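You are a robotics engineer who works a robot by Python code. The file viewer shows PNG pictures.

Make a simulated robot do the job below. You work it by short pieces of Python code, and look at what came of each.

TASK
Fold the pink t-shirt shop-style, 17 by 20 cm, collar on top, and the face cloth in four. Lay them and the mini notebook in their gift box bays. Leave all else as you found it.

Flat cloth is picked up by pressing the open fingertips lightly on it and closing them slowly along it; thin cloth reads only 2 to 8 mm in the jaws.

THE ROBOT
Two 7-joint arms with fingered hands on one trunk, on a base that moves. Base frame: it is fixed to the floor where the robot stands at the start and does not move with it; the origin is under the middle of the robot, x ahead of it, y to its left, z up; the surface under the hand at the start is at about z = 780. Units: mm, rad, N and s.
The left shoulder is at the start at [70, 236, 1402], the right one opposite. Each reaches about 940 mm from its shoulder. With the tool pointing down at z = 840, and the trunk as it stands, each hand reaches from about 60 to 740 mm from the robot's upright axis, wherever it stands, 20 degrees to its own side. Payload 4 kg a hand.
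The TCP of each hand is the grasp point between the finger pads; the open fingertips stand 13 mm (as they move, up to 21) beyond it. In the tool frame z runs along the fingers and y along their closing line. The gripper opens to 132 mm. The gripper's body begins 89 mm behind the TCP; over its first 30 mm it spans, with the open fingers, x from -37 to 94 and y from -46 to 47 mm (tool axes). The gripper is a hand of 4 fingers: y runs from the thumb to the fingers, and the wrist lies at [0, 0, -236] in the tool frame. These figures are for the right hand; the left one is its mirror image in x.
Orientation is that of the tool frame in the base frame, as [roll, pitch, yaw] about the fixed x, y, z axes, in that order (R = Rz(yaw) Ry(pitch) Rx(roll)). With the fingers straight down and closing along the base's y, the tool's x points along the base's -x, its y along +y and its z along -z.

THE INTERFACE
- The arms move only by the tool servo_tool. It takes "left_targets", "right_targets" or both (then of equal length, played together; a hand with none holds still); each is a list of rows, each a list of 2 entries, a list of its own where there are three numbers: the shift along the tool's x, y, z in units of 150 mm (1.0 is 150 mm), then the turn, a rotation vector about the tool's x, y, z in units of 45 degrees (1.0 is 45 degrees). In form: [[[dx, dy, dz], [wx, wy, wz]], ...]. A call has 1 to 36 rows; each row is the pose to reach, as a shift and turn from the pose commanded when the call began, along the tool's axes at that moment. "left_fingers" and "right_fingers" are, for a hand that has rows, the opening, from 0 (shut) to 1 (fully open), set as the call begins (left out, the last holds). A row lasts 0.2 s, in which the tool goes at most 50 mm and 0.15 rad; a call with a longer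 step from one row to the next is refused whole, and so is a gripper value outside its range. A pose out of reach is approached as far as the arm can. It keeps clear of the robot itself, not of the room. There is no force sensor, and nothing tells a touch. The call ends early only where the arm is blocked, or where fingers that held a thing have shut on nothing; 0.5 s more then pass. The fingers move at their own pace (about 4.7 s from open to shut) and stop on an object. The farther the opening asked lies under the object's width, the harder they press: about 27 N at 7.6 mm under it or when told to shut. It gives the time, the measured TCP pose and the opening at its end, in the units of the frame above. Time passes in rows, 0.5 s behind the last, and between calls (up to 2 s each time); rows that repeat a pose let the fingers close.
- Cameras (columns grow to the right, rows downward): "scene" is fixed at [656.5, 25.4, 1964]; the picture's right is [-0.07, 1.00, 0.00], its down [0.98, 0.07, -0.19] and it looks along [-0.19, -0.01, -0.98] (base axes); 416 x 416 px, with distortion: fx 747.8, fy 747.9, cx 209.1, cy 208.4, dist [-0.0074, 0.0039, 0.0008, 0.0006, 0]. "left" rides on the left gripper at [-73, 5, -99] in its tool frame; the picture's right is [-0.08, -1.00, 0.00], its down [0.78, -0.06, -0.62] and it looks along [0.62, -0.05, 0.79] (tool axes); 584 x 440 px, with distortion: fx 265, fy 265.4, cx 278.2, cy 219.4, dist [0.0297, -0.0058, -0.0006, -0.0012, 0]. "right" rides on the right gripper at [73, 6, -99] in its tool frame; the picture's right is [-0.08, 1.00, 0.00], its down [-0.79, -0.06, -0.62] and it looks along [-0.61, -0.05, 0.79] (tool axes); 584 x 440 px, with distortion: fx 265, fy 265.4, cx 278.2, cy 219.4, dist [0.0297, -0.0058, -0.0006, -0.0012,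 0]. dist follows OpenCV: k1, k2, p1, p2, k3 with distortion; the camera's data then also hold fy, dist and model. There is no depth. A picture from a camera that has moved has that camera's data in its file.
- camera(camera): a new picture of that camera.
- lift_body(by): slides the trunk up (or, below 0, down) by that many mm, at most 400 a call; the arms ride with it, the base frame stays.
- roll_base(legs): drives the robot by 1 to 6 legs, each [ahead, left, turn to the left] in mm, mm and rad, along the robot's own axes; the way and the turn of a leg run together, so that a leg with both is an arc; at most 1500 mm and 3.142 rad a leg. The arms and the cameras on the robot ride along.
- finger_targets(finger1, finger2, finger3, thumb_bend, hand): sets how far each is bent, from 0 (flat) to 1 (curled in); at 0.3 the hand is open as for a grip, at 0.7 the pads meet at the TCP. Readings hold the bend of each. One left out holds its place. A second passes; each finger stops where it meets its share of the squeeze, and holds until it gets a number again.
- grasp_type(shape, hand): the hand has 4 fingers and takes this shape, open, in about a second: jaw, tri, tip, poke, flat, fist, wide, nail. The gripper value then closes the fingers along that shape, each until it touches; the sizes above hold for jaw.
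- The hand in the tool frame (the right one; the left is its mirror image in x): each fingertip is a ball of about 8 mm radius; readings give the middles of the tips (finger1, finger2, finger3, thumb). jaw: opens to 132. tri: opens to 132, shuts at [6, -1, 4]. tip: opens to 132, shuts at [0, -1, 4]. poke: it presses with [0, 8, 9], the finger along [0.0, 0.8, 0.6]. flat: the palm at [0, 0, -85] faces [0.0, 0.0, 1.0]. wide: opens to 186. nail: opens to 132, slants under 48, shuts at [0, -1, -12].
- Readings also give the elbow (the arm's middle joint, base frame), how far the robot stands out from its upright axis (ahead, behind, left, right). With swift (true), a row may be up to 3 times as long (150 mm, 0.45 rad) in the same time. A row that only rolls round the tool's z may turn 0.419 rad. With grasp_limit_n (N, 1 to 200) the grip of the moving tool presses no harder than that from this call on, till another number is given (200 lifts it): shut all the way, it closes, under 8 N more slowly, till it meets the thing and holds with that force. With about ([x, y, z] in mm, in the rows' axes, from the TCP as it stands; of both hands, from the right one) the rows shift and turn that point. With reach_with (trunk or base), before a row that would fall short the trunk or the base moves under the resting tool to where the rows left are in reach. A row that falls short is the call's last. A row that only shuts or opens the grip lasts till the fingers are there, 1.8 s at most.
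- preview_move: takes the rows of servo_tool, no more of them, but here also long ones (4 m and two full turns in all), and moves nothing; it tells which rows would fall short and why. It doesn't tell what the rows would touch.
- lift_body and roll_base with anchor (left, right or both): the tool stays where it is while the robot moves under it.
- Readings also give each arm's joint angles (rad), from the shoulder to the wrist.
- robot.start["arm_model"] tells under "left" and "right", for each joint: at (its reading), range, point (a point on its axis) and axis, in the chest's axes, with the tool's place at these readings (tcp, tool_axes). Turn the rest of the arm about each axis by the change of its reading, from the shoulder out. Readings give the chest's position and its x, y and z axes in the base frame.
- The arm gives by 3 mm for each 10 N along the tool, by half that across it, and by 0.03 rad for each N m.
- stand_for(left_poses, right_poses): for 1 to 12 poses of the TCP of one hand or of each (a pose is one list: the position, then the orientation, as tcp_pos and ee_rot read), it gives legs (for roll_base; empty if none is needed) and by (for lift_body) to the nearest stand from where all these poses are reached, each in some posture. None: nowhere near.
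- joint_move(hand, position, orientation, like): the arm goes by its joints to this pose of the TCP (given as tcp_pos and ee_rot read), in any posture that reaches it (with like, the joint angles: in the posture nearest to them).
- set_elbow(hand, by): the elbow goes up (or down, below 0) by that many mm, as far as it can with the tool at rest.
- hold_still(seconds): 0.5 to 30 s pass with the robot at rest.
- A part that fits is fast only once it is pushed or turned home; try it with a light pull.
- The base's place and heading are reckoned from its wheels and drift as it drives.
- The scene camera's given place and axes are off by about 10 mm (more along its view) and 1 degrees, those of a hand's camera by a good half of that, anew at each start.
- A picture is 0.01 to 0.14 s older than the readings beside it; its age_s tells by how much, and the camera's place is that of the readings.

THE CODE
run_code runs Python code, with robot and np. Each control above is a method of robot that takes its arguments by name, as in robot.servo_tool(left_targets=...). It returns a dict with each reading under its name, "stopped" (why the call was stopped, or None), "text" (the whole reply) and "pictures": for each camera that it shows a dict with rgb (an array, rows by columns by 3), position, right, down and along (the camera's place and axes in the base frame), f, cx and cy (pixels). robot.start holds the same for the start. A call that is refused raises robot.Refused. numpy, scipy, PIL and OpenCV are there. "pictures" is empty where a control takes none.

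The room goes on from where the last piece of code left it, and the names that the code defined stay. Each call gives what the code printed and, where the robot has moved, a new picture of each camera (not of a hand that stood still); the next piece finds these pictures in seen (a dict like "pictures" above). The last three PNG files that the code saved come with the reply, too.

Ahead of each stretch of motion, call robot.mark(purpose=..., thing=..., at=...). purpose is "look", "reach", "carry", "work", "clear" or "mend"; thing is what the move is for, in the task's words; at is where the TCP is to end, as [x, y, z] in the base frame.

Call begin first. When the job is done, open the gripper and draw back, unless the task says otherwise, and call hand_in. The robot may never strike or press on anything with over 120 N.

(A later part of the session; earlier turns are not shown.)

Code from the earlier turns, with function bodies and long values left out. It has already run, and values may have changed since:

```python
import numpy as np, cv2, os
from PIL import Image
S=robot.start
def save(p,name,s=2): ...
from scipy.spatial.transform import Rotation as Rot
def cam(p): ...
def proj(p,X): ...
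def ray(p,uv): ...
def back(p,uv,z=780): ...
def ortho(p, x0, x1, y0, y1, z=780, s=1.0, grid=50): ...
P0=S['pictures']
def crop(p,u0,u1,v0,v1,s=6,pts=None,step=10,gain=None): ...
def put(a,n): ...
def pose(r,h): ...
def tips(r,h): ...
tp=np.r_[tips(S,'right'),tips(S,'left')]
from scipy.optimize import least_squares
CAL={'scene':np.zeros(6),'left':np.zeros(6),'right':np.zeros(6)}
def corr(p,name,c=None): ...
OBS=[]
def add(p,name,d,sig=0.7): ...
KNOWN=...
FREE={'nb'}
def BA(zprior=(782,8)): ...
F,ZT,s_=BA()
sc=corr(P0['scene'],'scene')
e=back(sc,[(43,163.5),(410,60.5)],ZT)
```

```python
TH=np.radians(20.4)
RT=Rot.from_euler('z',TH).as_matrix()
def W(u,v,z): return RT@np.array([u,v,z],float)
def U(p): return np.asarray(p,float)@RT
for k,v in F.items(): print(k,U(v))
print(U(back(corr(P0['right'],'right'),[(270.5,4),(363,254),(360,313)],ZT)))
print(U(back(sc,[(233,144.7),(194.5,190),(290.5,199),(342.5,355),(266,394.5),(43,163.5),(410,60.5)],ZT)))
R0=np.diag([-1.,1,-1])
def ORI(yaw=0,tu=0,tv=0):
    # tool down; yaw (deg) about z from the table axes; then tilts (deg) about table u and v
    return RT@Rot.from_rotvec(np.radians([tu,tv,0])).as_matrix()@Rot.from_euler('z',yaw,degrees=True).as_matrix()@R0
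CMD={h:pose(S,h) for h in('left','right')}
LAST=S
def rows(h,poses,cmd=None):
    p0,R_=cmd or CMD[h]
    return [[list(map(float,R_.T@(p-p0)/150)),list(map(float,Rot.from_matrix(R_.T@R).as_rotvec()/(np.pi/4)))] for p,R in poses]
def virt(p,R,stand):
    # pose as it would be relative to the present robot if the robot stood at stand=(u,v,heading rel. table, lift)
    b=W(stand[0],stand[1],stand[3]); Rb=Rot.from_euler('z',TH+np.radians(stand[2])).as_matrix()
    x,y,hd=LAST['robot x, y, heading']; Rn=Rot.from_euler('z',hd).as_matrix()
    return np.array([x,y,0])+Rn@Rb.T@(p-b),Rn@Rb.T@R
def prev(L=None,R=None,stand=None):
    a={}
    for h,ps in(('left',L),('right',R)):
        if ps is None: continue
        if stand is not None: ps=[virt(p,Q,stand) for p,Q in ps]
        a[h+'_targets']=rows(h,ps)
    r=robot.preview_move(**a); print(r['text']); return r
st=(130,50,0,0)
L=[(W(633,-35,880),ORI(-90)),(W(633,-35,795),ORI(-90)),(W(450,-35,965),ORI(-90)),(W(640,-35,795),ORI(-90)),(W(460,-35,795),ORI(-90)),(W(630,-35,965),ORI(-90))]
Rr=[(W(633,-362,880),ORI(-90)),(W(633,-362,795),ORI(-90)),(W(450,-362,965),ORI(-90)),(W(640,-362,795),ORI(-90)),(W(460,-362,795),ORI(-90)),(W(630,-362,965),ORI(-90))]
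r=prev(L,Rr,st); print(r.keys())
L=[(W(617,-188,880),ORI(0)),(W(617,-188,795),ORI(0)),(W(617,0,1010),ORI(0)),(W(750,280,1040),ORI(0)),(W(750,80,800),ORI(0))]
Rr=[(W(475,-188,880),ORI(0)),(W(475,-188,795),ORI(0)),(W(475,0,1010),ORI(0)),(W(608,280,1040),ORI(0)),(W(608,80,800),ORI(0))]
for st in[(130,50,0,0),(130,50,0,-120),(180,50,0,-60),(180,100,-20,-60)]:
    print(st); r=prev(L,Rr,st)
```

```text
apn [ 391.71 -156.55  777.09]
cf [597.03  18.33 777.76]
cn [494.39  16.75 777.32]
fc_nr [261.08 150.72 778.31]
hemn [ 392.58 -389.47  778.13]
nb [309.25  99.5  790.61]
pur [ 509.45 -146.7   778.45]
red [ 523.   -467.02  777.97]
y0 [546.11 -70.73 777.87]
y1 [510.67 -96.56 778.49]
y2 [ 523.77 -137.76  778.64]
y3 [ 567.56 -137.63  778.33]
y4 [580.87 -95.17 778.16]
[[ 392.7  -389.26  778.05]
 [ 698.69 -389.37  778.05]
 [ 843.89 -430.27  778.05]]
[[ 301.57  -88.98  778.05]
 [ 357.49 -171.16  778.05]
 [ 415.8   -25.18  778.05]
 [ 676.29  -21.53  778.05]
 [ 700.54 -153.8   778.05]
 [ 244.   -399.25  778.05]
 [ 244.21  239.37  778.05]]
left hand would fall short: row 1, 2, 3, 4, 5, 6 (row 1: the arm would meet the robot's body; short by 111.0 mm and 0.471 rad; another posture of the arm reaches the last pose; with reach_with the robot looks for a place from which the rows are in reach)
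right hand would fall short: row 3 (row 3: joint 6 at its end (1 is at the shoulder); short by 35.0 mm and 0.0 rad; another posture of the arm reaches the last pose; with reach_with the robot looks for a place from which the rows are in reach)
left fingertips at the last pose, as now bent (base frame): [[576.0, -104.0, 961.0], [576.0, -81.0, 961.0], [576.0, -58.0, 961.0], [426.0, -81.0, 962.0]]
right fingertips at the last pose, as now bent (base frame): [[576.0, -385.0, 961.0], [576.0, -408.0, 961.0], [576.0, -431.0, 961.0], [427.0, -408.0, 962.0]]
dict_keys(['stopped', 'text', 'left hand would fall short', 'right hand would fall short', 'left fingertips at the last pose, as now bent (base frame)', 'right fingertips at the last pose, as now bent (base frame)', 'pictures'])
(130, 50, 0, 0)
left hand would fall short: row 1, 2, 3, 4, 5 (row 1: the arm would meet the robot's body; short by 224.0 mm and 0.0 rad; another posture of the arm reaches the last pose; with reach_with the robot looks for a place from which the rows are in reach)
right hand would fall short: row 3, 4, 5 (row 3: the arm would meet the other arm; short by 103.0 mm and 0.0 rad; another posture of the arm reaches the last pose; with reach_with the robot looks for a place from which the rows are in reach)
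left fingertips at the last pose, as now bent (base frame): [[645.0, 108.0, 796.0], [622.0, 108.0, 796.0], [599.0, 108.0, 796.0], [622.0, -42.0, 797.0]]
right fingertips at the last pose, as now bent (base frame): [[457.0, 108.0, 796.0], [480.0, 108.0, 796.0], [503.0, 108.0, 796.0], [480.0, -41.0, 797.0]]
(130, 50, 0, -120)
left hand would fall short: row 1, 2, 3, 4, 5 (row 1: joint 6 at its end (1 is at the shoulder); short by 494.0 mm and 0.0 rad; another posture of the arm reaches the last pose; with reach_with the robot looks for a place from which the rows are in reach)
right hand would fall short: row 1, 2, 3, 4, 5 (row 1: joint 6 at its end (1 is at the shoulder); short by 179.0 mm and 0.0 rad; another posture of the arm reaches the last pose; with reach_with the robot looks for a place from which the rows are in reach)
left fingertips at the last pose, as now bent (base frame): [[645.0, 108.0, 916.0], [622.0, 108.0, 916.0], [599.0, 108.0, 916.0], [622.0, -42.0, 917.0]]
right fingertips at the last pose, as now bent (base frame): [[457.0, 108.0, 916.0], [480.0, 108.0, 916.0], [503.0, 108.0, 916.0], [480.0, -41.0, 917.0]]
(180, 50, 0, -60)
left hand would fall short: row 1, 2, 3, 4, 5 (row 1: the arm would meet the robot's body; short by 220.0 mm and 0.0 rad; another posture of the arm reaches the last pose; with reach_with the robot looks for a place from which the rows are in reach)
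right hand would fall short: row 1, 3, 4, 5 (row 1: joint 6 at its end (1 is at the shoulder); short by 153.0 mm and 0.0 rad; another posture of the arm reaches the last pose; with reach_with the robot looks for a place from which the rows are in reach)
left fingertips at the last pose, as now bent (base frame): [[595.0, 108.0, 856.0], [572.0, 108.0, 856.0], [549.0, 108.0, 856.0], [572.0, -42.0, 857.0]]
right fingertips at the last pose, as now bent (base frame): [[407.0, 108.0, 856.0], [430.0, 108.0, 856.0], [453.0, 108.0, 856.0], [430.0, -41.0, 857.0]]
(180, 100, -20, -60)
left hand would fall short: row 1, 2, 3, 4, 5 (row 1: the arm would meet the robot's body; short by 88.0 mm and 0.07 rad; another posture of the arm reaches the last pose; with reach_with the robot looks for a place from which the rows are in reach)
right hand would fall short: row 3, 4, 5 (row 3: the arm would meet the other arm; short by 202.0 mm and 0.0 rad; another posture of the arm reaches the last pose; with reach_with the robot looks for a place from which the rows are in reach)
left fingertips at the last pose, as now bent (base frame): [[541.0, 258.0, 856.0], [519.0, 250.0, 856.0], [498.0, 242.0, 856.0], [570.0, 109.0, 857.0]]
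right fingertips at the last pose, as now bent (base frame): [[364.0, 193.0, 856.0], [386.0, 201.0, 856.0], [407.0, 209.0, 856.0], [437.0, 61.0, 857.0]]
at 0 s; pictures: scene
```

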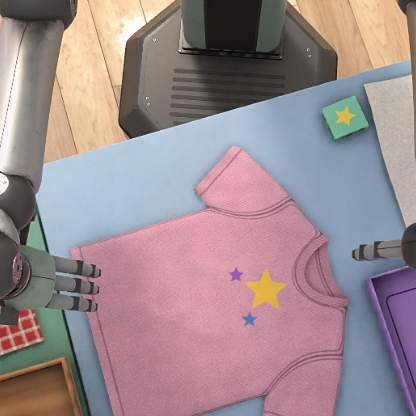

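```python
AM=S['arm_model']
def fk(h,q):
    m=AM[h]; T=np.eye(4); pts=[]; axs=[]
    for i in range(7):
        a=np.array(m['axis'][i]); a=a/np.linalg.norm(a); p=np.array(m['point'][i])
        pts.append(T[:3,:3]@p+T[:3,3]); axs.append(T[:3,:3]@a)
        R=Rot.from_rotvec(a*(q[i]-m['at'][i])).as_matrix(); M=np.eye(4); M[:3,:3]=R; M[:3,3]=p-R@p
        T=T@M
    return T[:3,:3]@np.array(m['tcp'])+T[:3,3],T[:3,:3]@np.array(m['tool_axes']).T,np.array(pts),np.array(axs)
def chest(p,R,stand):
    b=W(stand[0],stand[1],1402+stand[3]); Rb=Rot.from_euler('z',TH+np.radians(stand[2])).as_matrix()
    return Rb.T@(p-b),Rb.T@R
def ik(h,p,R,ez,q0=None):
    q=np.array(AM[h]['at']) if q0 is None else q0.copy()
    for it in range(80):
        t,Q,pts,axs=fk(h,q)
        e=np.r_[p-t,200*Rot.from_matrix(R@Q.T).as_rotvec(),0.1*(ez-pts[3,2])]
        J=np.zeros((7,7))
        for i in range(7):
            J[:3,i]=np.cross(axs[i],t-pts[i]); J[3:6,i]=200*axs[i]
            if i<3: J[6,i]=0.1*np.cross(axs[i],pts[3]-pts[i])[2]
        dq=np.linalg.solve(J.T@J+20*np.eye(7),J.T@e); dq*=min(1,0.25/np.abs(dq).max()); q=q+dq
        if np.abs(dq).max()<1e-4: break
    return q,np.linalg.norm(e[:6]),pts
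def show(h,ps,stand,ez):
    q=np.array(AM[h]['at']); q[1]+=0.5
    for p,R in ps:
        q,e,pts=ik(h,*chest(p,R,stand),ez,q)
        rg=np.array(AM[h]['range']); m=np.minimum(q-rg[:,0],rg[:,1]-q)
        print(h[0],U(p).round(),q,'err %.0f'%e,'marg %.2f j%d'%(m.min(),m.argmin()+1),'elb',pts[3].round())
L1=[(W(633,-35,795),ORI(-90)),(W(450,-35,965),ORI(-90)),(W(460,-35,795),ORI(-90)),(W(630,-35,965),ORI(-90))]
R1=[(W(633,-362,795),ORI(-90)),(W(450,-362,965),ORI(-90)),(W(460,-362,795),ORI(-90)),(W(630,-362,965),ORI(-90))]
for st in[(60,-80,0,0),(100,-30,-10,0)]:
    print(st); show('left',L1,st,-260); show('right',R1,st,-260)
for z in(30,100,200,280):
    print(z,back(sc,[(120,122),(126,41),(131,138),(337,55),(336,80),(180,-1),(290,-1)],z)[:,:2].round().tolist())
```

```text
(60, -80, 0, 0)
l [633. -35. 795.] [ 0.54 -0.36 -0.13  0.76  0.86 -1.26 -0.52] err 0 marg 0.04 j2 elb [ 260.  108. -260.]
l [450. -35. 965.] [ 0.24 -0.63 -0.18  1.77  2.33 -0.77 -2.12] err 0 marg -0.86 j5 elb [ 163.   25. -260.]
l [460. -35. 795.] [ 0.07 -0.72  0.13  1.42  1.39 -0.83 -1.43] err 0 marg -0.32 j2 elb [ 117.    9. -260.]
l [630. -35. 965.] [ 0.77 -0.48 -0.    0.92  1.93 -1.18 -1.58] err 17 marg -0.47 j5 elb [ 320.   96. -193.]
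r [ 633. -362.  795.] [ 0.63 -0.21  0.43  0.85  1.16 -1.12 -1.37] err 0 marg 0.20 j2 elb [ 290. -178. -260.]
r [ 450. -362.  965.] [ 0.53 -0.46  0.6   1.99  2.26 -0.67 -2.88] err 0 marg -0.80 j5 elb [ 251.  -96. -260.]
r [ 460. -362.  795.] [ 0.47 -0.6   0.94  1.59  1.39 -0.83 -2.19] err 0 marg -0.20 j2 elb [ 219.  -62. -260.]
r [ 630. -362.  965.] [ 0.82 -0.08  0.16  0.97  2.33 -1.3  -2.37] err 15 marg -0.86 j5 elb [ 335. -179. -214.]
(100, -30, -10, 0)
l [633. -35. 795.] [ 0.47 -0.5   0.21  0.97  1.28 -1.01 -1.03] err 0 marg -0.10 j2 elb [ 233.   75. -260.]
l [450. -35. 965.] [ 0.08 -0.69 -0.22  1.97  2.27 -0.67 -1.98] err 0 marg -0.80 j5 elb [ 118.    9. -260.]
l [460. -35. 795.] [-0.09 -0.74  0.07  1.58  1.39 -0.83 -1.32] err 0 marg -0.34 j2 elb [  75.    3. -260.]
l [630. -35. 965.] [ 0.69 -0.41 -0.05  1.14  2.39 -1.15 -1.96] err 0 marg -0.93 j5 elb [ 292.   95. -224.]
r [ 633. -362.  795.] [ 0.61 -0.24  0.31  0.82  1.11 -1.16 -1.37] err 0 marg 0.16 j2 elb [ 286. -163. -260.]
r [ 450. -362.  965.] [ 0.52 -0.47  0.54  1.95  2.27 -0.68 -2.98] err 0 marg -0.81 j5 elb [ 248.  -93. -260.]
r [ 460. -362.  795.] [ 0.45 -0.6   0.88  1.56  1.39 -0.83 -2.29] err 0 marg -0.20 j2 elb [ 215.  -58. -260.]
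r [ 630. -362.  965.] [ 0.83 -0.14  0.08  0.92  2.28 -1.33 -2.39] err 18 marg -0.82 j5 elb [ 331. -156. -211.]
30 [[57.0, -289.0], [-178.0, -296.0], [99.0, -255.0], [-177.0, 289.0], [-104.0, 289.0], [-314.0, -156.0], [-335.0, 151.0]]
100 [[78.0, -278.0], [-148.0, -284.0], [119.0, -245.0], [-147.0, 279.0], [-77.0, 279.0], [-279.0, -150.0], [-299.0, 146.0]]
200 [[109.0, -262.0], [-105.0, -268.0], [148.0, -231.0], [-104.0, 265.0], [-38.0, 266.0], [-229.0, -141.0], [-248.0, 140.0]]
280 [[134.0, -249.0], [-71.0, -255.0], [171.0, -219.0], [-70.0, 255.0], [-6.0, 255.0], [-189.0, -133.0], [-207.0, 135.0]]
at 0 s; pictures: none, as the robot has not moved
```

```python
def iks(h,p,R,sw,q0=None):
    # sw: swivel of the elbow, deg, 0 = down, 90 = outward
    sh=np.array(AM[h]['point'][1]); wr=p-236*R[:,2]; d=wr-sh; D=np.linalg.norm(d); n=d/D
    dn=np.array([0,0,-1.])+n*n[2]; dn/=np.linalg.norm(dn); out=np.cross(n,dn)*(1 if h=='left' else -1)
    e_=np.cos(np.radians(sw))*dn+np.sin(np.radians(sw))*out; nrm=np.cross(n,e_)
    q=np.array([0.4,0.5,0,1.4,0,-1.5,0.]) if q0 is None else q0.copy()
    for it in range(100):
        t,Q,pts,axs=fk(h,q)
        e=np.r_[p-t,200*Rot.from_matrix(R@Q.T).as_rotvec(),-0.5*nrm@(pts[3]-sh)]
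        J=np.zeros((7,7))
        for i in range(7):
            J[:3,i]=np.cross(axs[i],t-pts[i]); J[3:6,i]=200*axs[i]
            if i<3: J[6,i]=0.5*nrm@np.cross(axs[i],pts[3]-pts[i])
        dq=np.linalg.solve(J.T@J+20*np.eye(7),J.T@e); dq*=min(1,0.25/np.abs(dq).max()); q=q+dq
        if np.abs(dq).max()<1e-4: break
    q[6]=(q[6]+np.pi)%(2*np.pi)-np.pi
    return q,np.linalg.norm(e[:6]),pts,t
def segd(A,B):
    ts=np.linspace(0,1,25)[:,None]
    return np.linalg.norm((A[0]+ts*(A[1]-A[0]))[:,None]-(B[0]+ts*(B[1]-B[0]))[None],axis=-1).min()
def show2(Ls,Rs,stand,swl,swr):
    print('stand',stand,swl,swr)
    for a,b in zip(Ls,Rs):
        o=[];g=[]
        for h,(p,R),sw in(('left',a,swl),('right',b,swr)):
            q,e,pts,t=iks(h,*chest(p,R,stand),sw); rg=np.array(AM[h]['range']); m=np.minimum(q-rg[:,0],rg[:,1]-q)
            o.append('%s %s e%.0f m%.2f j%d q4 %.2f q7 %.2f elb %s'%(h[0],U(p).round(),e,m.min(),m.argmin()+1,q[3],q[6],pts[3].round())); g.append((pts[3],pts[5],t))
        d=min(segd(g[0][i:i+2],g[1][j:j+2]) for i in(0,1) for j in(0,1))
        print(' | '.join(o),'| d %.0f'%d)
L2=[(W(617,-188,795),ORI(0)),(W(617,0,1010),ORI(0)),(W(750,280,1040),ORI(0)),(W(750,80,800),ORI(0))]
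R2=[(W(475,-188,795),ORI(0)),(W(475,0,1010),ORI(0)),(W(608,280,1040),ORI(0)),(W(608,80,800),ORI(0))]
for st in[(60,-80,0,0),(100,-20,-10,0),(60,-40,-10,-50)]:
    show2(L1,R1,st,50,45)
for st in[(100,-20,-10,0),(160,60,-10,0),(160,100,0,0)]:
    show2(L2,R2,st,65,50)
```

```text
stand (60, -80, 0, 0) 50 45
l [633. -35. 795.] e0 m0.38 j2 q4 0.65 q7 1.50 elb [ 321.  208. -236.] | r [ 633. -362.  795.] e0 m0.30 j5 q4 0.85 q7 1.21 elb [ 277. -335. -258.] | d 327
l [450. -35. 965.] e0 m-1.11 j5 q4 1.73 q7 0.90 elb [270. -44. -39.] | r [ 450. -362.  965.] e0 m-0.89 j5 q4 1.98 q7 2.62 elb [ 204. -405. -272.] | d 299
l [460. -35. 795.] e0 m-1.27 j5 q4 0.86 q7 1.09 elb [ 278.   41. -197.] | r [ 460. -362.  795.] e0 m-0.10 j5 q4 1.55 q7 1.75 elb [ 135. -387. -306.] | d 327
l [630. -35. 965.] e0 m-0.44 j5 q4 0.90 q7 2.35 elb [ 363.  211. -180.] | r [ 630. -362.  965.] e0 m-0.61 j5 q4 1.08 q7 2.10 elb [ 325. -349. -203.] | d 327
stand (100, -20, -10, 0) 50 45
l [633. -35. 795.] e37 m-0.86 j5 q4 0.23 q7 2.20 elb [ 315.  160. -232.] | r [ 633. -362.  795.] e0 m0.34 j5 q4 0.80 q7 1.05 elb [ 291. -314. -254.] | d 322
l [450. -35. 965.] e0 m-1.11 j5 q4 1.90 q7 1.08 elb [243. -63. -40.] | r [ 450. -362.  965.] e0 m-0.87 j5 q4 1.93 q7 2.44 elb [ 216. -400. -268.] | d 299
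l [460. -35. 795.] e0 m-1.27 j5 q4 1.14 q7 1.29 elb [ 252.   10. -189.] | r [ 460. -362.  795.] e0 m-0.09 j5 q4 1.50 q7 1.58 elb [ 149. -383. -305.] | d 326
l [630. -35. 965.] e0 m-0.59 j5 q4 1.24 q7 2.77 elb [ 344.  258. -208.] | r [ 630. -362.  965.] e0 m-0.58 j5 q4 1.02 q7 1.95 elb [ 339. -325. -198.] | d 327
stand (60, -40, -10, -50) 50 45
l [633. -35. 795.] e0 m0.03 j5 q4 0.91 q7 2.02 elb [ 319.  262. -238.] | r [ 633. -362.  795.] e0 m0.26 j5 q4 0.71 q7 1.11 elb [ 326. -292. -224.] | d 327
l [450. -35. 965.] e0 m-1.08 j5 q4 1.94 q7 0.94 elb [276. -43.   6.] | r [ 450. -362.  965.] e0 m-0.93 j5 q4 1.88 q7 2.55 elb [ 273. -384. -237.] | d 296
l [460. -35. 795.] e0 m-1.22 j5 q4 1.33 q7 1.13 elb [ 288.    9. -145.] | r [ 460. -362.  795.] e0 m-0.36 j5 q4 1.48 q7 1.89 elb [ 207. -369. -289.] | d 320
l [630. -35. 965.] e0 m-0.67 j5 q4 1.14 q7 2.73 elb [ 367.  260. -173.] | r [ 630. -362.  965.] e0 m-0.66 j5 q4 0.77 q7 1.99 elb [ 377. -287. -148.] | d 327
stand (100, -20, -10, 0) 65 50
l [ 617. -188.  795.] e0 m0.06 j7 q4 0.43 q7 -2.94 elb [ 322.  123. -207.] | r [ 475. -188.  795.] e0 m-0.05 j5 q4 1.48 q7 0.52 elb [ 226. -330. -295.] | d 120
l [ 617.   -0. 1010.] e0 m-1.19 j6 q4 1.43 q7 2.61 elb [330.  11. -37.] | r [ 475.    0. 1010.] e0 m-1.25 j6 q4 1.50 q7 -0.48 elb [200.  86.  -8.] | d 83
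l [ 750.  280. 1040.] e0 m-1.14 j5 q4 0.32 q7 -2.32 elb [377. 364. -88.] | r [ 608.  280. 1040.] e26 m-0.53 j2 q4 0.21 q7 -0.54 elb [244.  58. -59.] | d 34
l [750.  80. 800.] e0 m0.06 j7 q4 0.50 q7 2.94 elb [ 340.  280. -210.] | r [608.  80. 800.] e0 m-0.10 j2 q4 0.33 q7 -0.41 elb [ 283.  -50. -199.] | d 84
stand (160, 60, -10, 0) 65 50
l [ 617. -188.  795.] e0 m-0.09 j7 q4 0.31 q7 -3.09 elb [ 294.   61. -197.] | r [ 475. -188.  795.] e0 m-0.08 j5 q4 1.70 q7 0.40 elb [ 150. -391. -300.] | d 127
l [ 617.   -0. 1010.] e0 m-1.16 j6 q4 1.48 q7 2.81 elb [271. -44. -36.] | r [ 475.    0. 1010.] e0 m-1.08 j5 q4 1.99 q7 -0.73 elb [194.  89.   1.] | d 72
l [ 750.  280. 1040.] e0 m-0.55 j5 q4 1.42 q7 -2.31 elb [ 312.  434. -146.] | r [ 608.  280. 1040.] e0 m-0.40 j2 q4 0.39 q7 0.58 elb [ 277.   23. -100.] | d 84
l [750.  80. 800.] e0 m0.14 j7 q4 0.73 q7 -2.86 elb [ 330.  266. -225.] | r [608.  80. 800.] e0 m0.21 j5 q4 0.90 q7 0.42 elb [ 290. -158. -255.] | d 103
stand (160, 100, 0, 0) 65 50
l [ 617. -188.  795.] e38 m-0.34 j2 q4 0.13 q7 2.28 elb [ 246.   -6. -175.] | r [ 475. -188.  795.] e0 m-0.07 j5 q4 1.80 q7 0.23 elb [  57. -413. -300.] | d 115
l [ 617.   -0. 1010.] e0 m-1.47 j6 q4 1.00 q7 3.02 elb [253. -54. -52.] | r [ 475.    0. 1010.] e0 m-0.92 j5 q4 2.26 q7 1.87 elb [ 292. -308. -255.] | d 69
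l [ 750.  280. 1040.] e0 m-0.51 j5 q4 1.15 q7 -2.37 elb [ 375.  329. -131.] | r [ 608.  280. 1040.] e23 m-2.20 j6 q4 0.32 q7 0.02 elb [269.  43. -49.] | d 90
l [750.  80. 800.] e0 m0.18 j2 q4 0.34 q7 2.82 elb [ 337.  141. -198.] | r [608.  80. 800.] e0 m0.04 j5 q4 1.18 q7 0.64 elb [ 277. -254. -277.] | d 96
at 0 s; pictures: none, as the robot has not moved
```

```python
def prev(L=None,R=None,stand=None):
    a={}
    for h,ps in(('left',L),('right',R)):
        if ps is None: continue
        if stand is not None: ps=[virt(p,Q,stand) for p,Q in ps]
        a[h+'_targets']=rows(h,ps)
    r=robot.preview_move(**a); print([l[:170] for l in r['text'].split('\n') if 'fingertips' not in l]); return r
def side(v,tl):
    return [(W(633,v,850),ORI(-90)),(W(633,v,795),ORI(-90)),(W(450,v,965),ORI(-90,0,-tl)),(W(640,v,795),ORI(-90)),(W(640,v,840),ORI(-90)),(W(460,v,840),ORI(-90)),(W(460,v,795),ORI(-90)),(W(630,v,965),ORI(-90,0,-tl)),(W(460,v,795),ORI(-90))]
print(U(ORI(-90,0,-20)[:,2]))
for st in[(110,-80,0,58),(150,-30,-20,58),(130,-60,-15,58),(100,-60,-15,0),(100,-60,-20,30)]:
    for tl in(0,25):
        print(st,tl); prev(side(-35,tl),side(-362,tl),st)
```

```text
[ 0.34  0.   -0.94]
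(110, -80, 0, 58) 0
["left hand would fall short: row 8 (row 8: the arm would meet the robot's body; short by 36.0 mm and 0.0 rad; another posture of the arm reaches the last pose; with reach_"]
(110, -80, 0, 58) 25
["right hand would fall short: row 3 (row 3: the arm would meet the robot's body; short by 75.0 mm and 0.157 rad; another posture of the arm reaches the last pose; with rea"]
(150, -30, -20, 58) 0
['every row is in reach']
(150, -30, -20, 58) 25
["right hand would fall short: row 3 (row 3: the arm would meet the robot's body; short by 45.0 mm and 0.087 rad; another posture of the arm reaches the last pose; with rea"]
(130, -60, -15, 58) 0
['every row is in reach']
(130, -60, -15, 58) 25
["right hand would fall short: row 3 (row 3: the arm would meet the robot's body; short by 25.0 mm and 0.052 rad; another posture of the arm reaches the last pose; with rea"]
(100, -60, -15, 0) 0
['left hand would fall short: row 3, 8 (row 3: joint 6 at its end (1 is at the shoulder); short by 33.0 mm and 0.0 rad; another posture of the arm reaches the last pose; wi', 'right hand would fall short: row 3 (row 3: joint 6 at its end (1 is at the shoulder); short by 33.0 mm and 0.0 rad; another posture of the arm reaches the last pose; with']
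(100, -60, -15, 0) 25
['every row is in reach']
(100, -60, -20, 30) 0
['every row is in reach']
(100, -60, -20, 30) 25
['every row is in reach']
at 0 s; pictures: scene
```

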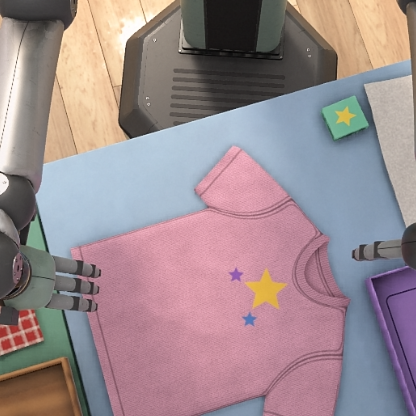

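```python
for st in[(130,-50,-20.4,50),(130,-50,-20.4,30)]:
    print(st); prev(side(-35,0),side(-362,0),st)
    L=[(W(617,-188,880),ORI(0)),(W(617,-188,795),ORI(0)),(W(617,0,1010),ORI(0,0,-10)),(W(617,-190,800),ORI(0))]
    Rr=[(W(475,-188,880),ORI(0)),(W(475,-188,795),ORI(0)),(W(475,0,1010),ORI(0,0,-10)),(W(475,-190,800),ORI(0))]
    prev(L,Rr,st)
for st in[(160,120,-20,0),(160,120,-35,0),(160,200,-20,0),(100,250,-20,0),(160,120,-20,50),(160,200,-35,50)]:
  for tl in(0,20):
    L=[(W(750,280,1030),ORI(0)),(W(750,180,930),ORI(0)),(W(750,80,800),ORI(0))]
    Rr=[(W(608,280,1030),ORI(0,0,-tl)),(W(608,180,930),ORI(0,0,-tl)),(W(608,80,800),ORI(0,0,-tl))]
    print(st,tl); prev(L,Rr,st)
```

```text
(130, -50, -20.4, 50)
['every row is in reach']
['left hand would fall short: row 4 (row 4: the arm would meet the other arm; short by 251.0 mm and 0.157 rad; another posture of the arm reaches the last pose; with reach_', 'right hand would fall short: row 3 (row 3: the arm would meet the other arm; short by 76.0 mm and 0.052 rad; another posture of the arm reaches the last pose; with reach_']
(130, -50, -20.4, 30)
['every row is in reach']
['left hand would fall short: row 4 (row 4: the arm would meet the other arm; short by 251.0 mm and 0.157 rad; another posture of the arm reaches the last pose; with reach_', 'right hand would fall short: row 3 (row 3: the arm would meet the other arm; short by 76.0 mm and 0.052 rad; another posture of the arm reaches the last pose; with reach_']
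(160, 120, -20, 0) 0
['left hand would fall short: row 1, 2 (row 1: joint 6 at its end (1 is at the shoulder); short by 102.0 mm and 0.332 rad; another posture of the arm reaches the last pose;', 'right hand would fall short: row 1, 2, 3 (row 1: joint 6 at its end (1 is at the shoulder); short by 426.0 mm and 0.244 rad; another posture of the arm reaches the last p']
(160, 120, -20, 0) 20
['left hand would fall short: row 1, 2, 3 (row 1: joint 6 at its end (1 is at the shoulder); short by 102.0 mm and 0.332 rad; another posture of the arm reaches the last po', "right hand would fall short: row 1, 2 (row 1: the arm would meet the robot's body; short by 146.0 mm and 0.122 rad; another posture of the arm reaches the last pose; with"]
(160, 120, -35, 0) 0
['left hand would fall short: row 1, 2 (row 1: joint 6 at its end (1 is at the shoulder); short by 226.0 mm and 0.576 rad; another posture of the arm reaches the last pose;', 'right hand would fall short: row 1, 2, 3 (row 1: joint 6 at its end (1 is at the shoulder); short by 548.0 mm and 0.489 rad; no clear posture reaches the last pose from h']
(160, 120, -35, 0) 20
['left hand would fall short: row 1, 2, 3 (row 1: joint 6 at its end (1 is at the shoulder); short by 226.0 mm and 0.576 rad; another posture of the arm reaches the last po', "right hand would fall short: row 1, 2, 3 (row 1: the arm would meet the robot's body; short by 247.0 mm and 0.244 rad; another posture of the arm reaches the last pose; w"]
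(160, 200, -20, 0) 0
['left hand would fall short: row 1, 2, 3 (row 1: joint 6 at its end (1 is at the shoulder); short by 77.0 mm and 0.332 rad; another posture of the arm reaches the last pos', 'right hand would fall short: row 1, 2, 3 (row 1: joint 6 at its end (1 is at the shoulder); short by 367.0 mm and 0.262 rad; another posture of the arm reaches the last p']
(160, 200, -20, 0) 20
['left hand would fall short: row 1, 2 (row 1: joint 6 at its end (1 is at the shoulder); short by 77.0 mm and 0.332 rad; another posture of the arm reaches the last pose; ', 'right hand would fall short: row 1, 2 (row 1: the arm would meet the other arm; short by 57.0 mm and 0.07 rad; another posture of the arm reaches the last pose; with reac']
(100, 250, -20, 0) 0
['left hand would fall short: row 1, 3 (row 1: joint 6 at its end (1 is at the shoulder); short by 120.0 mm and 0.332 rad; the last pose is in reach with the trunk moved by', 'right hand would fall short: row 1, 2, 3 (row 1: joint 6 at its end (1 is at the shoulder); short by 275.0 mm and 0.209 rad; another posture of the arm reaches the last p']
(100, 250, -20, 0) 20
['left hand would fall short: row 1, 2, 3 (row 1: joint 6 at its end (1 is at the shoulder); short by 120.0 mm and 0.332 rad; the last pose is in reach with the trunk moved', "right hand would fall short: row 1, 2 (row 1: the arm would meet the robot's body; short by 46.0 mm and 0.052 rad; another posture of the arm reaches the last pose; with "]
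(160, 120, -20, 50) 0
['left hand would fall short: row 1, 3 (row 1: joint 6 at its end (1 is at the shoulder); short by 69.0 mm and 0.297 rad; another posture of the arm reaches the last pose; ', "right hand would fall short: row 1, 2, 3 (row 1: the arm would meet the robot's body; short by 250.0 mm and 0.14 rad; another posture of the arm reaches the last pose; wi"]
(160, 120, -20, 50) 20
['left hand would fall short: row 1, 3 (row 1: joint 6 at its end (1 is at the shoulder); short by 69.0 mm and 0.297 rad; another posture of the arm reaches the last pose; ', "right hand would fall short: row 1, 2, 3 (row 1: the arm would meet the robot's body; short by 157.0 mm and 0.14 rad; another posture of the arm reaches the last pose; wi"]
(160, 200, -35, 50) 0
['left hand would fall short: row 1 (row 1: joint 6 at its end (1 is at the shoulder); short by 133.0 mm and 0.559 rad; another posture of the arm reaches the last pose; wi', "right hand would fall short: row 1, 2, 3 (row 1: the arm would meet the robot's body; short by 307.0 mm and 0.297 rad; the last pose is in reach with the trunk moved by -"]
(160, 200, -35, 50) 20
['left hand would fall short: row 1, 3 (row 1: joint 6 at its end (1 is at the shoulder); short by 133.0 mm and 0.559 rad; another posture of the arm reaches the last pose;', "right hand would fall short: row 1, 2, 3 (row 1: the arm would meet the robot's body; short by 177.0 mm and 0.192 rad; another posture of the arm reaches the last pose; w"]
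at 0 s; pictures: scene
```

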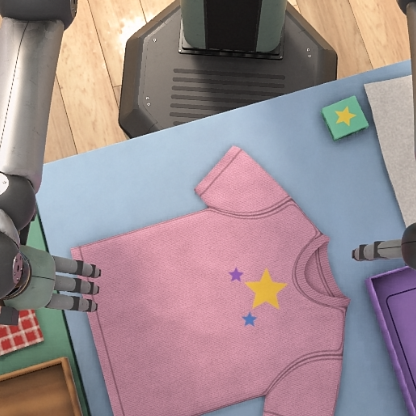

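```python
def brief(r):
    print('t',r['t'],'stopped',r['stopped'],'base',r['robot x, y, heading'],'trunk',r['trunk travel left (down, up)'])
    for h in('left','right'):
        p,R=pose(r,h); pc,Rc=CMD[h]
        print(h,'uvz',U(p),'dcmd',U(p-pc),'drot',np.degrees(U(Rot.from_matrix(R@Rc.T).as_rotvec())),'open',r[h+'_opening'],'bend',r[h+'_bend'],'q',np.array(r[h+'_joint angles']),'elb',U(r[h+'_elbow']).round())
def sync(r,hs=('left','right')):
    global LAST; LAST=r
    for h in hs: CMD[h]=pose(r,h)
def snap(names=('scene','left','right')):
    return {n:robot.camera(camera=n)['pictures'][n] for n in names}
robot.mark(purpose='reach',thing='pink t-shirt',at=list(map(float,W(633,-362,880))))
r=robot.lift_body(by=45); sync(r)
r=robot.roll_base(legs=[[136,0,0]]); sync(r); brief(r)
P1=snap()
```

```text
t 3.2 stopped None base [139.0, -1.0, -0.001] trunk [-926.0, 14.0]
left uvz [700.12  40.18 999.2 ] dcmd [0. 0. 0.] drot [0. 0. 0.] open 131.8 bend [0.3, 0.3, 0.3, 0.3] q [ 0.19  0.09  0.01  1.82  0.2  -2.02  1.36] elb [ 375.  145. 1113.]
right uvz [ 589.89 -466.79  995.8 ] dcmd [0. 0. 0.] drot [0. 0. 0.] open 131.8 bend [0.3, 0.3, 0.3, 0.3] q [ 0.38  0.01 -0.02  1.55  0.04 -1.93 -1.58] elb [ 258. -349. 1136.]
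at 3 s; pictures: scene, right, left
```

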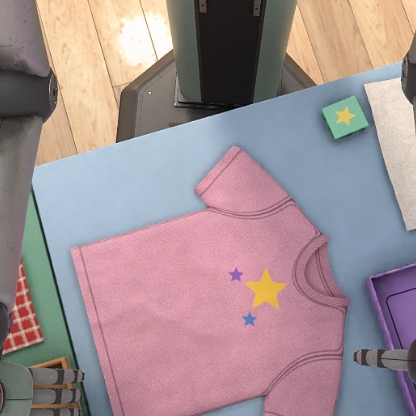

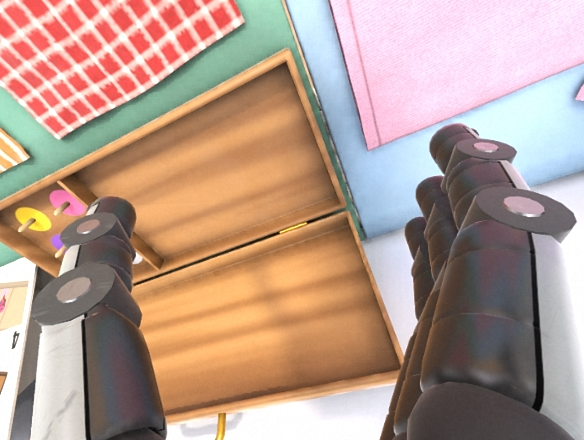

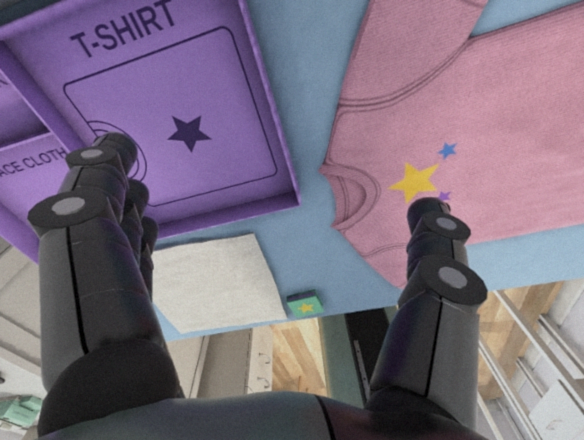

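```python
def orthoT(p,u0,u1,v0,v1,z=None,s=1.0,grid=50,gamma=None,alpha=0.25):
    z=ZT if z is None else z
    us=u1-np.arange(int((u1-u0)*s))/s; vs=v1-np.arange(int((v1-v0)*s))/s
    A,B=np.meshgrid(us,vs,indexing='ij')
    uv=proj(p,np.stack([A,B,np.full_like(A,z)],-1)@RT.T).astype(np.float32)
    im=np.ascontiguousarray(cv2.remap(p['rgb'],uv[...,0],uv[...,1],cv2.INTER_CUBIC))
    if gamma: im=np.ascontiguousarray((255*(im/255.)**gamma).astype(np.uint8))
    if grid:
        ov=im.copy(); gu=range(int(np.ceil(u0/grid))*grid,int(u1)+1,grid); gv=range(int(np.ceil(v0/grid))*grid,int(v1)+1,grid)
        for x in gu: r=int(round((u1-x)*s)); cv2.line(ov,(0,r),(im.shape[1],r),(255,255,255),1)
        for y in gv: c=int(round((v1-y)*s)); cv2.line(ov,(c,0),(c,im.shape[0]),(255,255,255),1)
        im=cv2.addWeighted(ov,alpha,im,1-alpha,0)
        for x in gu: cv2.putText(im,str(x),(2,int(round((u1-x)*s))-2),0,0.4,(255,255,0),1)
        for y in gv: cv2.putText(im,str(y),(int(round((v1-y)*s))+2,12),0,0.4,(255,255,0),1)
    return im
put(orthoT(corr(P1['left'],'left'),220,880,-300,560,s=1.5),'a.png')
put(orthoT(corr(P1['scene'],'scene'),220,880,-450,250,s=1.5),'b.png')
put(orthoT(corr(P1['right'],'right'),450,900,-600,-50,s=1.5),'c.png')
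```

```text
at 3 s; pictures: a.png, b.png, c.png
```

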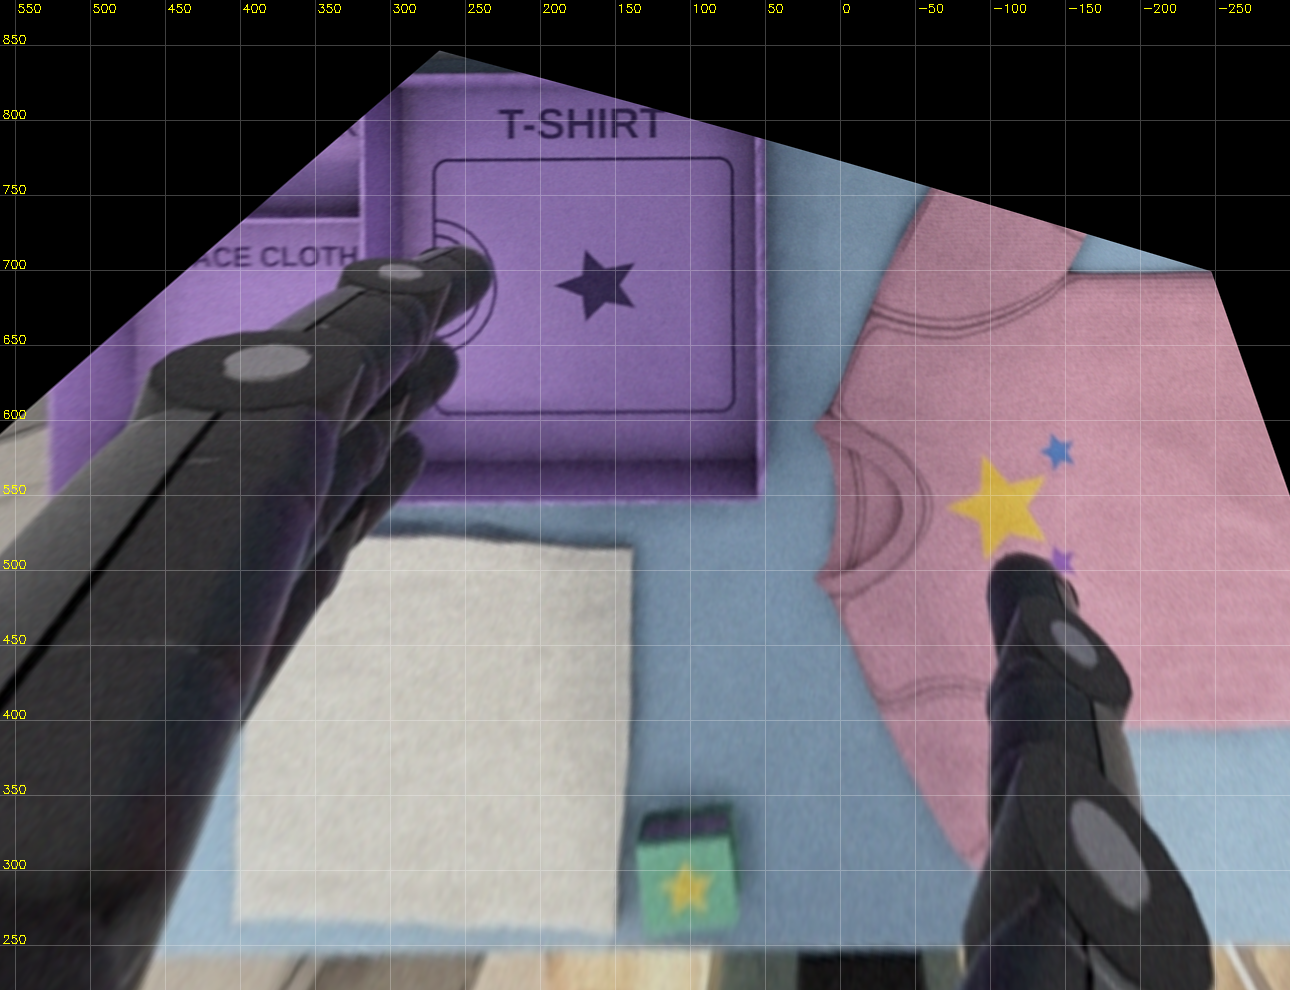

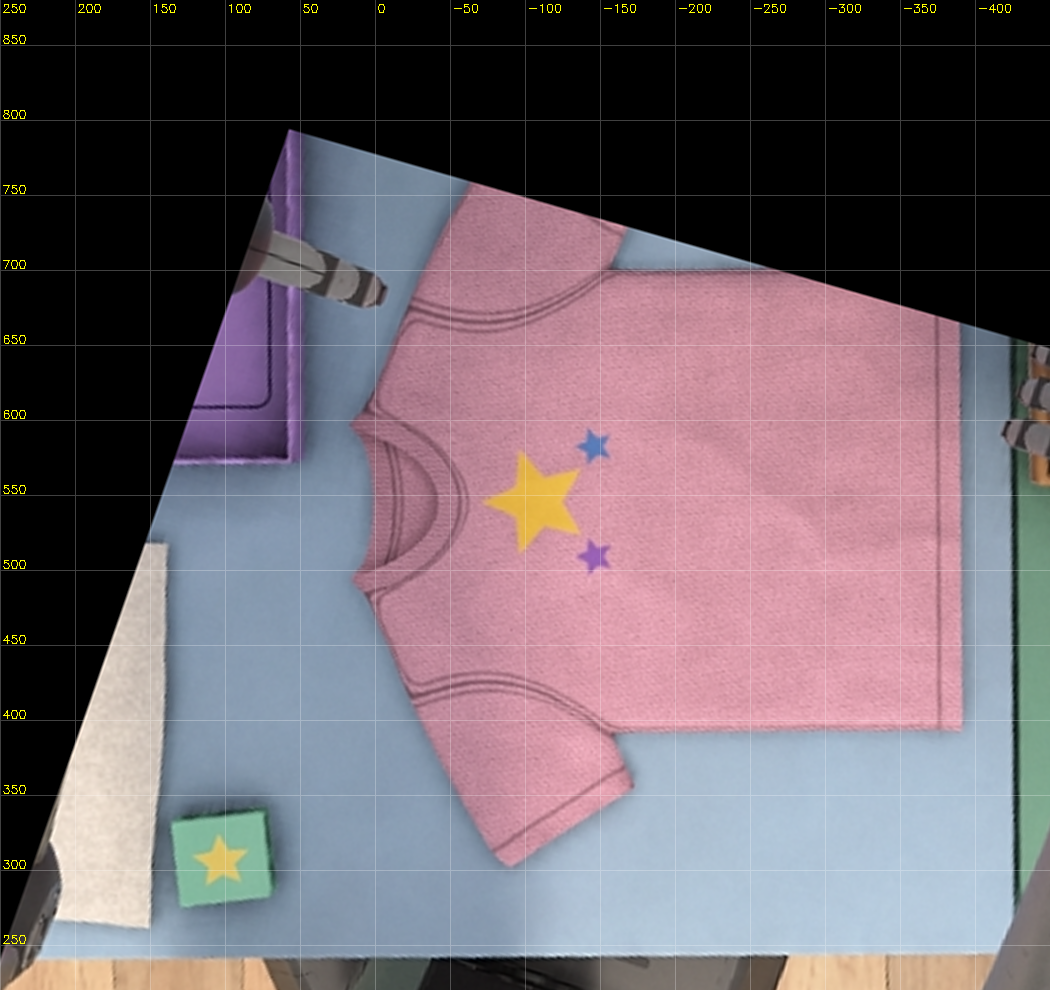

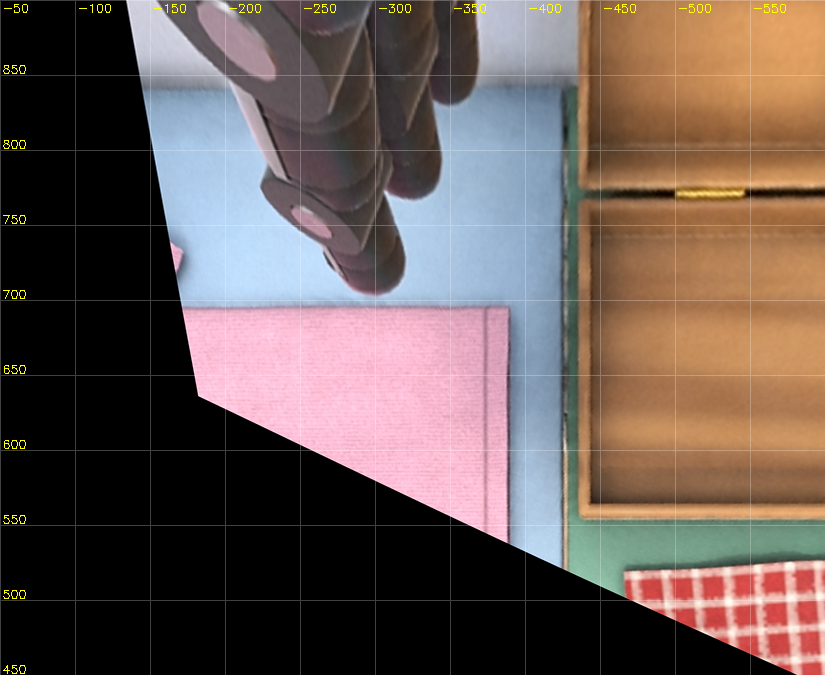

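```python
from scipy.spatial.transform import Slerp
from scipy.interpolate import PchipInterpolator
def traj(wps,vmax=35,wmax=0.12,ease=True,smooth=True,n=None):
    # wps: {hand:[(p,R),...]} same count; starts from the commanded pose
    full={h:[CMD[h]]+list(w) for h,w in wps.items()}; m=len(next(iter(full.values())))
    seg=[max(max(np.linalg.norm(f[i+1][0]-f[i][0])/vmax,Rot.from_matrix(f[i][1].T@f[i+1][1]).magnitude()/wmax,1e-3) for f in full.values()) for i in range(m-1)]
    s=np.r_[0,np.cumsum(seg)]; T=s[-1]
    N=n or int(np.ceil(T+(2 if ease and T>1.5 else 0)))
    w=np.ones(N)
    if ease and N>=4: w[[0,-1]]=0.35; w[[1,-2]]=0.75
    t=np.clip(np.cumsum(w)/w.sum()*T,0,T); out={}
    for h,f in full.items():
        P=np.array([a for a,b in f])
        Pt=PchipInterpolator(s,P)(t) if smooth and m>2 else np.stack([np.interp(t,s,P[:,k]) for k in range(3)],1)
        out[h]=list(zip(Pt,Slerp(s,Rot.from_matrix([b for a,b in f]))(t).as_matrix()))
    return out
def play(tr,lf=None,rf=None,check=True,quiet=False,**kw):
    global LAST
    a={h+'_targets':rows(h,ps) for h,ps in tr.items()}
    if check:
        pv=robot.preview_move(**a)
        if 'fall short' in pv['text']:
            print('NOT MOVED:',[l[:260] for l in pv['text'].split('\n') if 'fingertips' not in l]); return None
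    if lf is not None: a['left_fingers']=lf
    if rf is not None: a['right_fingers']=rf
    r=robot.servo_tool(**a,**kw); LAST=r
    for h,ps in tr.items(): CMD[h]=ps[-1]
    if not quiet or r['stopped']: brief(r)
    if r['stopped']: print(r['text'][:600]); sync(r,list(tr))
    return r
def mark(purpose,thing,p): robot.mark(purpose=purpose,thing=thing,at=[round(float(x),1) for x in p])
mark('reach','pink t-shirt',W(636,-35,825))
r=play(traj({'left':[(W(640,-30,860),ORI(-90)),(W(636,-35,825),ORI(-90))],'right':[(W(634,-364,860),ORI(-90)),(W(636,-360,825),ORI(-90))]}),lf=0.33,rf=0.33)
P2=snap(); print(r['left_fingertips'],r['right_fingertips'])
```

```text
t 7.1 stopped None base [138.8, -1.0, -0.001] trunk [-926.0, 14.0]
left uvz [634.   -34.88 826.4 ] dcmd [-2.    0.12  1.4 ] drot [0.11 0.03 0.01] open 43.4 bend [0.57, 0.57, 0.57, 0.57] q [ 0.04  0.   -0.08  1.52 -0.22 -1.55  0.66] elb [ 316.  131. 1102.]
right uvz [ 634.18 -360.04  826.4 ] dcmd [-1.82 -0.04  1.4 ] drot [ 0.    0.02 -0.11] open 43.7 bend [0.57, 0.57, 0.57, 0.57] q [ 0.45 -0.18 -0.18  0.94  0.48 -1.39 -0.59] elb [ 296. -290. 1153.]
[[-22.9, 30.1, 5.5], [0.1, 30.1, 4.7], [23.0, 30.5, 5.9], [-0.6, -30.5, 3.1]] [[23.3, 30.6, 5.0], [0.1, 29.7, 4.6], [-23.0, 30.5, 5.0], [-0.2, -29.9, 3.2]]
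at 7 s; pictures: scene, right, left
```

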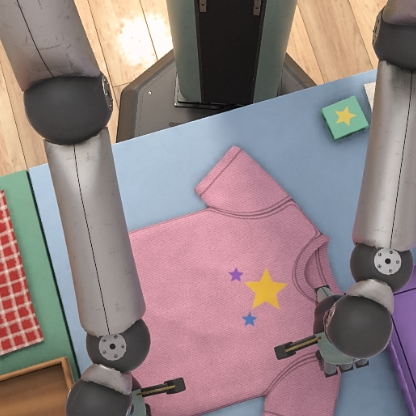

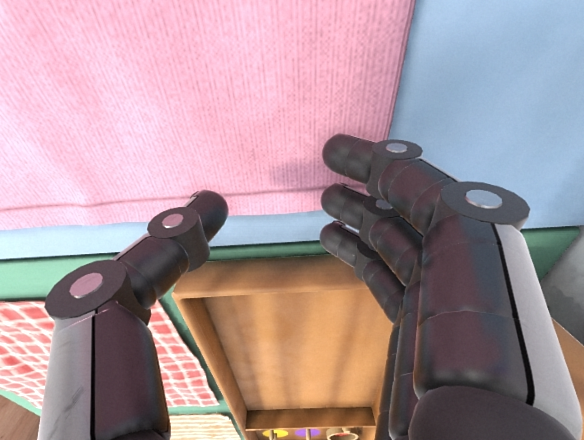

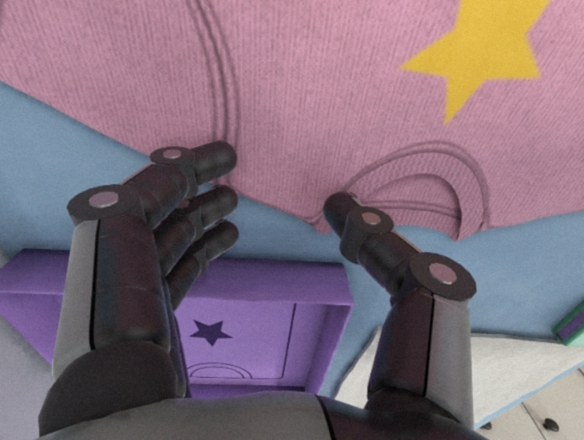

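```python
sync(r); R2_=r
def circ(p,c,rad=8):
    C=np.array(p['position']); d=c-C; d/=np.linalg.norm(d); a=np.cross(d,[0.3,0.5,0.8]); a/=np.linalg.norm(a); b=np.cross(d,a)
    t=np.linspace(0,2*np.pi,16,endpoint=False)[:,None]; return proj(p,c+rad*(np.cos(t)*a+np.sin(t)*b))
pl=corr(P2['left'],'left'); pr=corr(P2['right'],'right')
ptsL=np.r_[proj(pl,np.array([F[k] for k in('y0','y1','y4','cn','cf')])),np.concatenate([circ(pl,c) for c in tips(r,'left')])]
ptsR=np.r_[proj(pr,W(698,-389.3,ZT)[None]),np.concatenate([circ(pr,c) for c in tips(r,'right')])]
put(crop(pl,180,560,50,270,3.5,pts=ptsL,step=20),'a.png'); put(crop(pr,160,440,110,270,4.5,pts=ptsR,step=20),'b.png')
put(crop(P1['left'],300,480,120,250,6,pts=proj(corr(P1['left'],'left'),np.array([F[k] for k in('y0','y1','y4','y3','cn','cf')]))),'c.png')
```

```text
at 7 s; pictures: a.png, b.png, c.png
```

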